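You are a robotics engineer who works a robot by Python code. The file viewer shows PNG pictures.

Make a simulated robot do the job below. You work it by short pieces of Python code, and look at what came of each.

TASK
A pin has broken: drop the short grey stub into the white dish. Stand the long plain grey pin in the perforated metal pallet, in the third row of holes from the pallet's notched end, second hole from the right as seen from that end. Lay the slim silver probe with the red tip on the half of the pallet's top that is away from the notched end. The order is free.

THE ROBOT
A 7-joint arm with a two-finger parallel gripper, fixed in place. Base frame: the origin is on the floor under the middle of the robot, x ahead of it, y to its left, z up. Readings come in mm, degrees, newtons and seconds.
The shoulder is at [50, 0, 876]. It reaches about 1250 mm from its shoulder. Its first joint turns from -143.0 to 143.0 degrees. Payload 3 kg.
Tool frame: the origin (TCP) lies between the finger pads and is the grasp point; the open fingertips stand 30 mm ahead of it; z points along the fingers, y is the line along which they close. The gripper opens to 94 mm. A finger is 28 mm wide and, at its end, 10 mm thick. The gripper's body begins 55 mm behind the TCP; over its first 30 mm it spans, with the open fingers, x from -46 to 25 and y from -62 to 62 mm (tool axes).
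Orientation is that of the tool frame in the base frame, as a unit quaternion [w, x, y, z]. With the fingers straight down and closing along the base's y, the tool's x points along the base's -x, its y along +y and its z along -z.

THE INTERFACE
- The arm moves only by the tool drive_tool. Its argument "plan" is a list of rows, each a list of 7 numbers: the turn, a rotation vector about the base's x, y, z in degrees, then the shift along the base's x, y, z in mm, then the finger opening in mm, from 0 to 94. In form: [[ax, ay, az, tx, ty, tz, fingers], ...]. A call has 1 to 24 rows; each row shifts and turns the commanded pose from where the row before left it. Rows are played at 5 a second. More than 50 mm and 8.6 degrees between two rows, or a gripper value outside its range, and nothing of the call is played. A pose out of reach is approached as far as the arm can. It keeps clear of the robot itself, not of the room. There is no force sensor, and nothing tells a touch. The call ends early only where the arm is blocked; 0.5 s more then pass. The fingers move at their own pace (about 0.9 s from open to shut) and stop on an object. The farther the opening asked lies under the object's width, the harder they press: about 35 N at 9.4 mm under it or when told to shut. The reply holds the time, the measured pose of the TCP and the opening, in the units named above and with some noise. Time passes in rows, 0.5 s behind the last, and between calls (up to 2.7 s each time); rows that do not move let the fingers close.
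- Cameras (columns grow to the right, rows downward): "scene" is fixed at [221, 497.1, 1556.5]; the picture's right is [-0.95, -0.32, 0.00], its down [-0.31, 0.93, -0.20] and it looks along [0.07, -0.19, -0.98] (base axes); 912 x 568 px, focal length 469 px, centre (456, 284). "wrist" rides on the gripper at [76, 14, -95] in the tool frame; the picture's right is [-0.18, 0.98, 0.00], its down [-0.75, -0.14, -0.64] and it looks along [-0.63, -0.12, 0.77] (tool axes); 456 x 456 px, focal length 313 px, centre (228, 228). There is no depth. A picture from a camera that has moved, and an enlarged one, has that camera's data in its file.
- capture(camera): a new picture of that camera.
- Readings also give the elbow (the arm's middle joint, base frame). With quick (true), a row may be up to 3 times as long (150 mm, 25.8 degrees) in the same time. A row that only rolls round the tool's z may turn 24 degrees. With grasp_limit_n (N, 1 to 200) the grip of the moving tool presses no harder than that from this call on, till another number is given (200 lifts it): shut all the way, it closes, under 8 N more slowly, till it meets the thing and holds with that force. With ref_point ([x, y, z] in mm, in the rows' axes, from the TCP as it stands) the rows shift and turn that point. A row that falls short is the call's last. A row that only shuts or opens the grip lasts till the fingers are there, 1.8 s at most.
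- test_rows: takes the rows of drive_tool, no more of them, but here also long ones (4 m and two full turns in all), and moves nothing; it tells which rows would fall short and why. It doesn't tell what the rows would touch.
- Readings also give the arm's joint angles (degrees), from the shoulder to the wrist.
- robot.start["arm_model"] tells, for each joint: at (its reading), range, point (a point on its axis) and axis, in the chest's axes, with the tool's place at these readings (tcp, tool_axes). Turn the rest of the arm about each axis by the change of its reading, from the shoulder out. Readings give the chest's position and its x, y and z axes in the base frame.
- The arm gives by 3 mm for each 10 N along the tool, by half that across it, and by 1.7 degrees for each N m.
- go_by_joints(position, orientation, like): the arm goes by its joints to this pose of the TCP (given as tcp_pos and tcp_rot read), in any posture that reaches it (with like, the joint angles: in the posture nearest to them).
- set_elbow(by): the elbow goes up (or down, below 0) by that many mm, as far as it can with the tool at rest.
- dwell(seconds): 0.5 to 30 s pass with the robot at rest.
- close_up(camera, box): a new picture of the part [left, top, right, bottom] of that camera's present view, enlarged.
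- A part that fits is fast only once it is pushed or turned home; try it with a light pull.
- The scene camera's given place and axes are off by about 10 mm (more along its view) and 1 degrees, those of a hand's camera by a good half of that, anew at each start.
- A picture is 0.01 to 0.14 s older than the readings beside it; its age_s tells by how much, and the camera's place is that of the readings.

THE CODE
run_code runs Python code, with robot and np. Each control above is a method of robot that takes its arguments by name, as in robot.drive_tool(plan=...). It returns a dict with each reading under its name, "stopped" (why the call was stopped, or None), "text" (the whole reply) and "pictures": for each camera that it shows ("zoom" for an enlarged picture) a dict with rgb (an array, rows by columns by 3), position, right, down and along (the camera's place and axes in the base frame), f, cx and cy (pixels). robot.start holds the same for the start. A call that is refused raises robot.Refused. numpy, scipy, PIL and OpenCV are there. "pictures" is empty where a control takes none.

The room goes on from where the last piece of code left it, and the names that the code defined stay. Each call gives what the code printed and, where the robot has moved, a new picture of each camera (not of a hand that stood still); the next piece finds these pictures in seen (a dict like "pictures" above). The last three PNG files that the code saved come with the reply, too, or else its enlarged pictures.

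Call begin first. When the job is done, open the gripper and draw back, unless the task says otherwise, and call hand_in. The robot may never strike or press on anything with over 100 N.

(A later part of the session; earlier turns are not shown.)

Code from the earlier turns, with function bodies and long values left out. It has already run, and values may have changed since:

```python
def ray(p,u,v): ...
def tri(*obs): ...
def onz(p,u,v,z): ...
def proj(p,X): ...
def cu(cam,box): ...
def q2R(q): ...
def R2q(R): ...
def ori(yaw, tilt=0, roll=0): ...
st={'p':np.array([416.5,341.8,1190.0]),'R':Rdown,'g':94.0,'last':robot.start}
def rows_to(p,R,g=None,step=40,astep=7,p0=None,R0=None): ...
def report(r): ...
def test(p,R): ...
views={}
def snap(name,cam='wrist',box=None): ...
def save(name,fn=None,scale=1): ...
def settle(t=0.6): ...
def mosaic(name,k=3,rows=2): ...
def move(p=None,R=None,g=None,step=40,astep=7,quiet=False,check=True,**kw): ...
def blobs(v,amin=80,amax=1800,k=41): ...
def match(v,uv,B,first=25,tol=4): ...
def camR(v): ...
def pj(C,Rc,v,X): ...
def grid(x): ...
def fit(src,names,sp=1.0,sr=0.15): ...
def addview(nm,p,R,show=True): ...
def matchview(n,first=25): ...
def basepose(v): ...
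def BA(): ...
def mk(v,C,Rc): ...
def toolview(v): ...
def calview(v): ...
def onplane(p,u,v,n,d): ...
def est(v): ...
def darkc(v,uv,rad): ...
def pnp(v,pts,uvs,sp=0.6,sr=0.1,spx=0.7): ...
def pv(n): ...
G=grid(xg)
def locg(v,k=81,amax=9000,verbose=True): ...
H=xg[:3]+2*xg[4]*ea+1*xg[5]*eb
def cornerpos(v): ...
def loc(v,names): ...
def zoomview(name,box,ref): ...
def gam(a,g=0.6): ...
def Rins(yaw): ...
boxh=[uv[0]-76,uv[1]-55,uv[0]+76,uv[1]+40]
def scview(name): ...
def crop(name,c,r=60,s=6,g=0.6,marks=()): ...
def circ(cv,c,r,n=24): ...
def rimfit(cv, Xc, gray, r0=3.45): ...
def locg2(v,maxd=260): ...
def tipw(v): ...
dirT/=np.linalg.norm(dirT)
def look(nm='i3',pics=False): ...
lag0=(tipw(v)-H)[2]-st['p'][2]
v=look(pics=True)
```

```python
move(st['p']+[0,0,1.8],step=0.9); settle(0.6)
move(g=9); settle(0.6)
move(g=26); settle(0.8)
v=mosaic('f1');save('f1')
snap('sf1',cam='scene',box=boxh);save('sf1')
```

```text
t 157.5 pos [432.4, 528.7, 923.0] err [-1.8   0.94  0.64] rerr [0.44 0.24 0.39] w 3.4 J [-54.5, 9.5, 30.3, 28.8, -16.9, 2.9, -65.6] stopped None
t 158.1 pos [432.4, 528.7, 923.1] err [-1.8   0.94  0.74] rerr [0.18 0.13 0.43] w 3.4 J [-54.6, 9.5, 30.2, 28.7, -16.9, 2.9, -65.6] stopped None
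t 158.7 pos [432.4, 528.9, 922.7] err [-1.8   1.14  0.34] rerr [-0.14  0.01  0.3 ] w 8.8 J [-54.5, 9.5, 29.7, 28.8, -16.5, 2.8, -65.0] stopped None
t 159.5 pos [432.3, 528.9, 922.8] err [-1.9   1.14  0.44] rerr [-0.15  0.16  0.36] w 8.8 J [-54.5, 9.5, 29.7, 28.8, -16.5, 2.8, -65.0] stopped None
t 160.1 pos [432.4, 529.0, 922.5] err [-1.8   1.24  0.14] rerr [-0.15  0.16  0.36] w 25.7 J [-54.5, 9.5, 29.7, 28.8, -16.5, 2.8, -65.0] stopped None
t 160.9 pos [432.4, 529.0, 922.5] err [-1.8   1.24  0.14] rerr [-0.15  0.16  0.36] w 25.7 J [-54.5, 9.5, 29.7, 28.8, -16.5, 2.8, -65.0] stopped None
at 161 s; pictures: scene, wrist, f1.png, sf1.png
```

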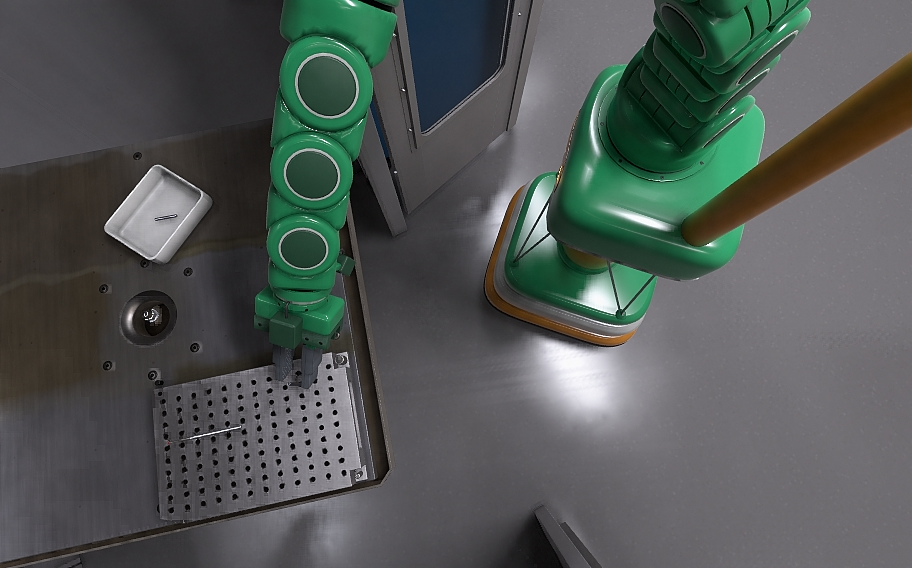

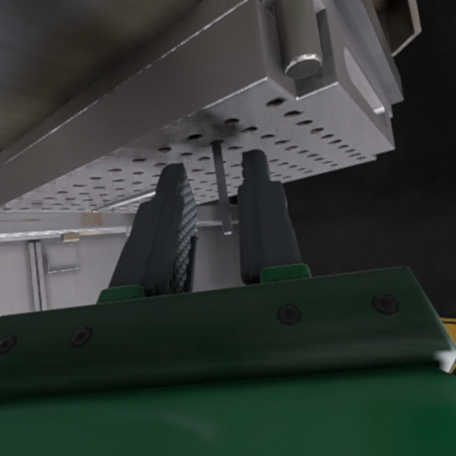

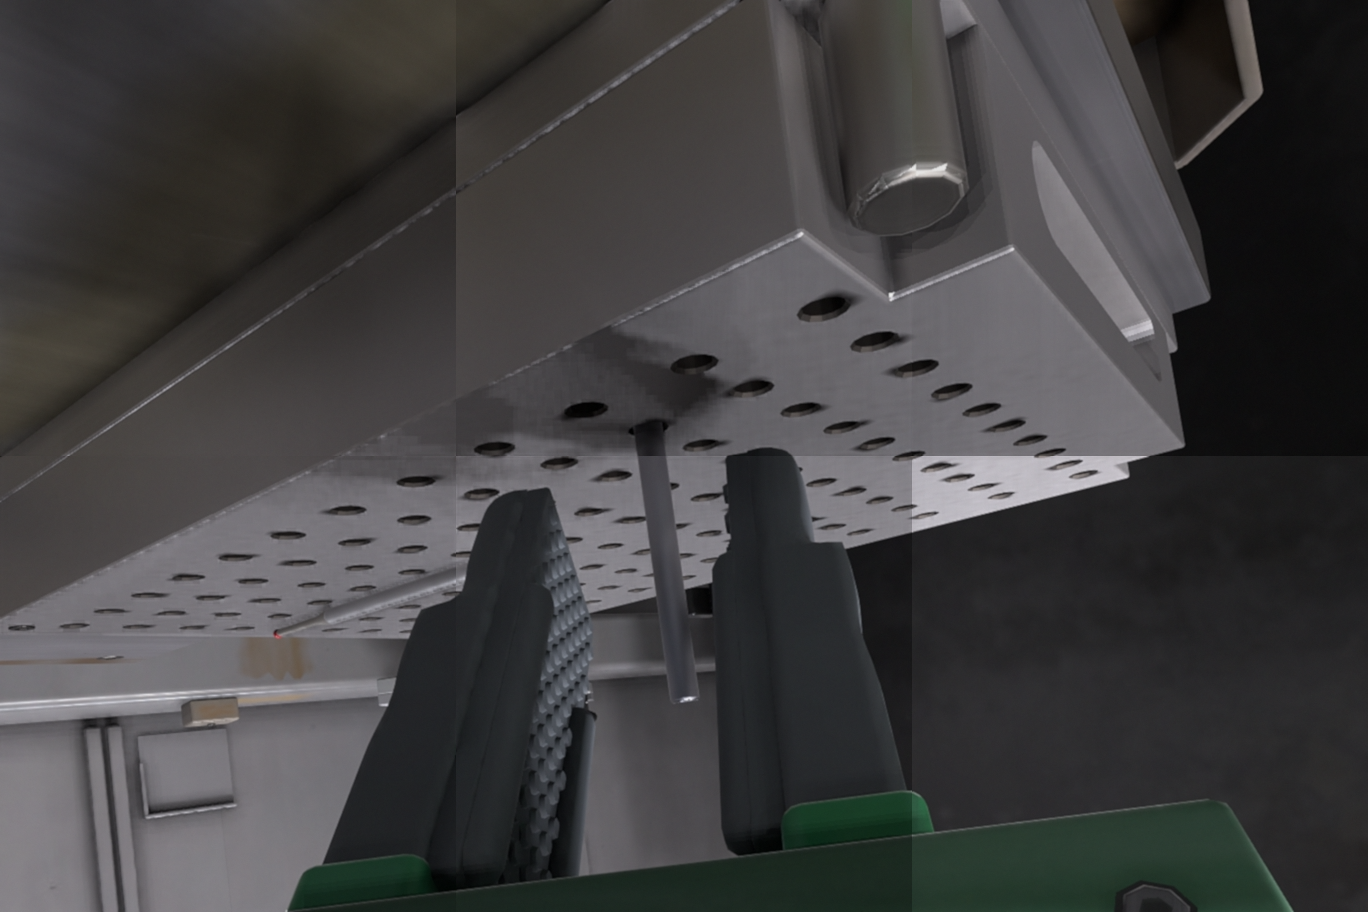

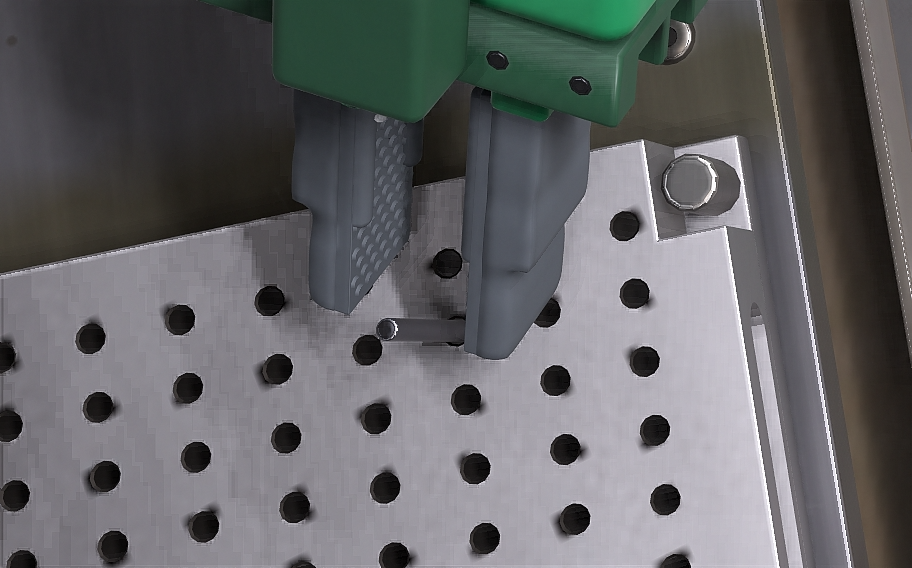

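```python
move(st['p']+[0,-10,25],step=7)
move(st['p']+[0,0,70],step=20)
move([440,430,1080],ori(50,5),step=25,astep=5)
move([416.5,345,1150],ori(30,0),g=94,step=30); settle(3.0)
snap('e1',cam='scene',box=[140,335,390,535]);save('e1')
snap('e2',cam='scene',box=[70,150,250,275]);save('e2')
snap('e3',cam='scene',box=boxh);save('e3')
for a,b in (('s2','e1'),):
    for nme in (a,b):
        cv=calview(views[nme]);Bb=blobs(views[nme],40,400,25);uv=pj(cv['position'],camR(cv),cv,G)
        D=np.linalg.norm(uv[:,None]-Bb[None,:,:2],axis=2);ok=D.min(1)<3;print(nme,ok.sum(),np.median(Bb[D.argmin(1)[ok],:2]-uv[ok],0))
```

```text
t 162.2 pos [432.2, 518.7, 947.7] err [-2.    0.94  0.34] rerr [-0.15  0.16  0.36] w 25.7 J [-52.7, 8.5, 28.5, 29.1, -15.7, 3.4, -63.6] stopped None
t 163.5 pos [432.5, 517.9, 1016.9] err [-1.7   0.14 -0.46] rerr [-0.25  0.11  0.25] w 25.7 J [-53.6, 6.4, 25.8, 28.2, -12.8, 5.8, -58.9] stopped None
t 166.3 pos [437.6, 432.6, 1079.3] err [-2.4  2.6 -0.7] rerr [-0.08  0.02  0.36] w 25.7 J [-43.1, 6.6, -4.7, 22.3, 9.9, 21.9, -7.3] stopped None
t 167.7 pos [412.9, 347.3, 1149.8] err [-3.6  2.3 -0.2] rerr [0.44 0.12 0.13] w 93.8 J [-36.4, 3.3, -6.2, 22.5, 12.6, 26.6, 6.3] stopped None
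t 170.7 pos [412.9, 347.1, 1149.9] err [-3.6  2.1 -0.1] rerr [0.3  0.2  0.13] w 93.8 J [-36.4, 3.4, -6.1, 22.5, 12.6, 26.7, 6.3] stopped None
s2 120 [ 0.01 -0.02]
e1 119 [-0.09  0.15]
at 171 s; pictures: scene, wrist, e1.png, e2.png, e3.png
```

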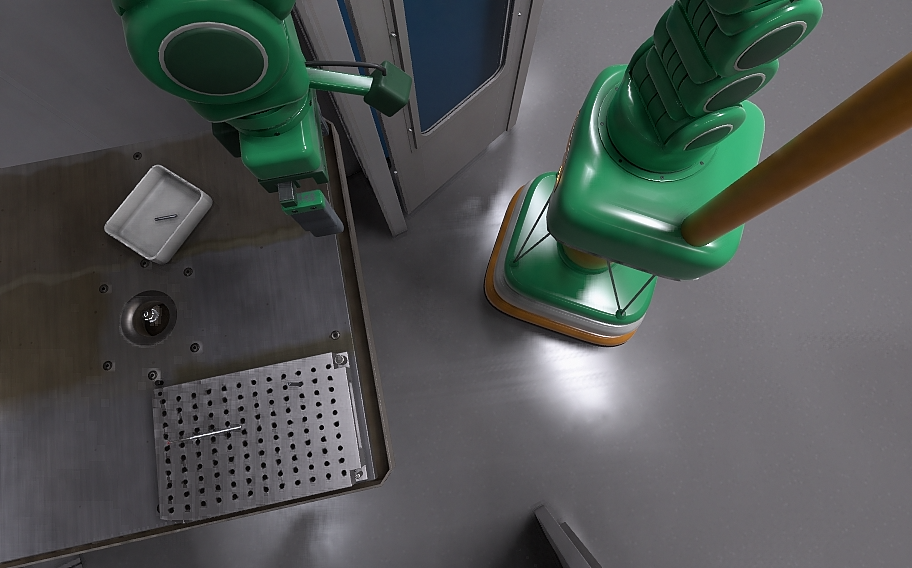

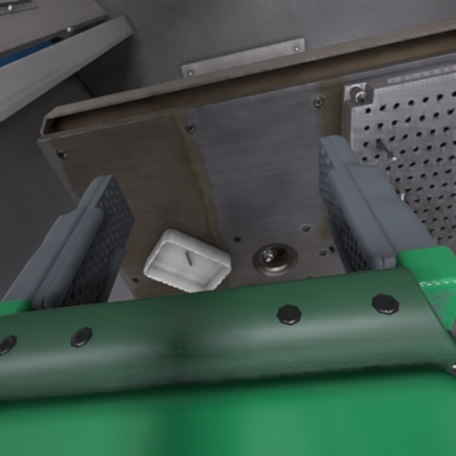

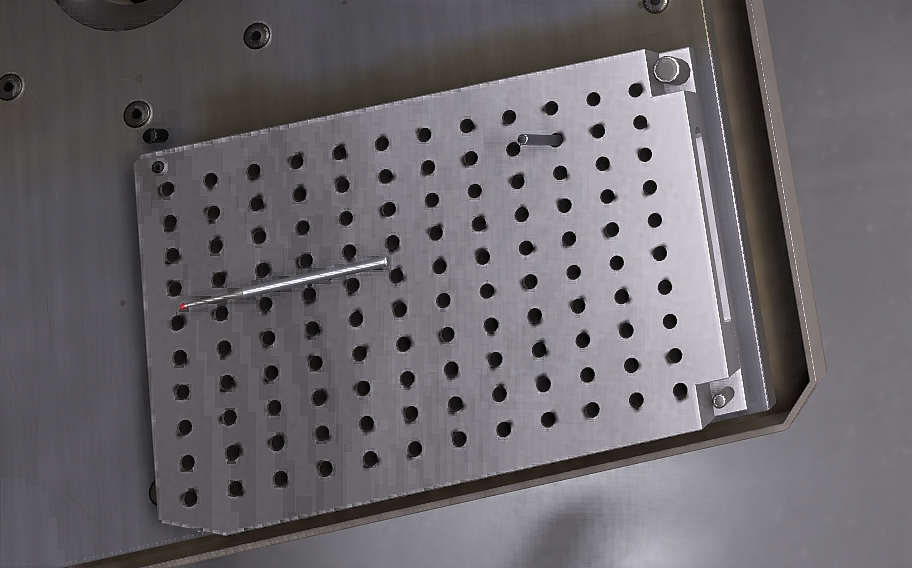

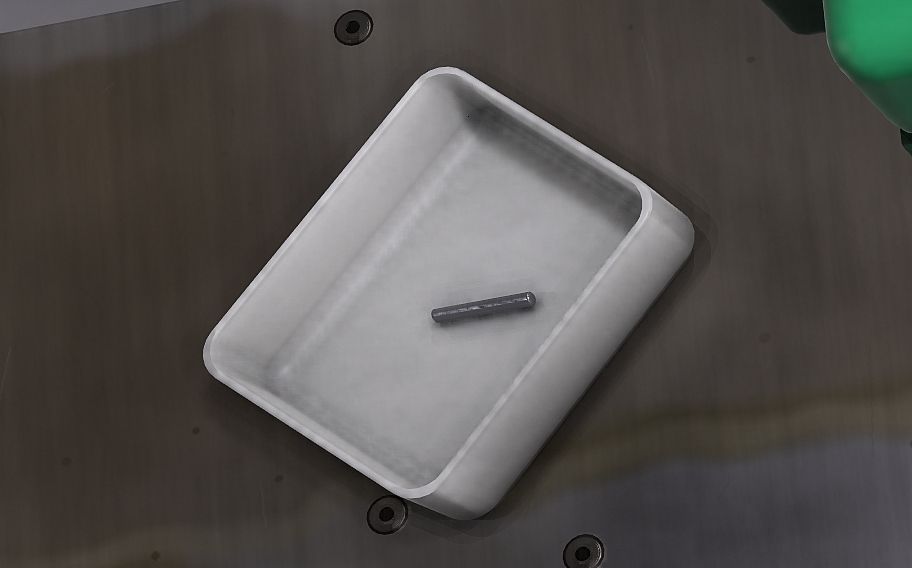

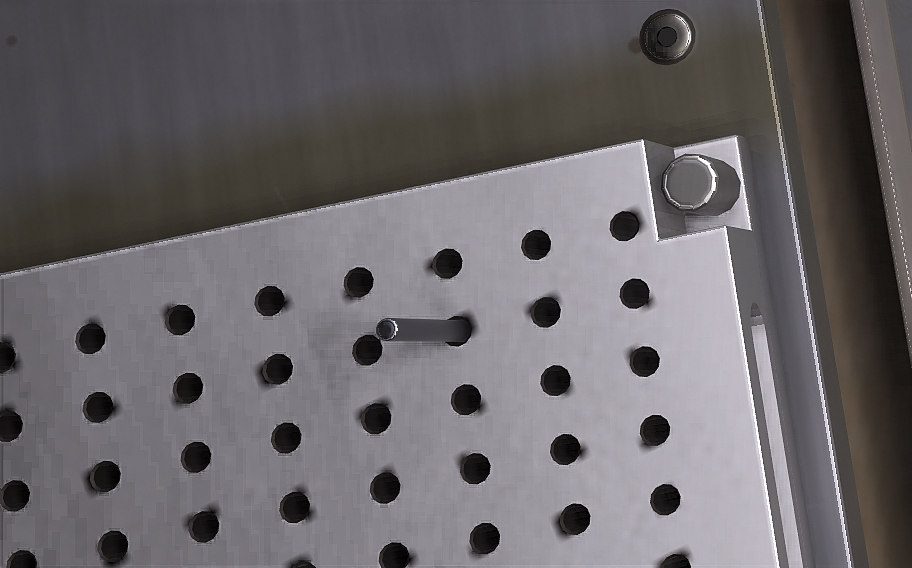

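Request:
hand_in()

```text
Handed in.
```

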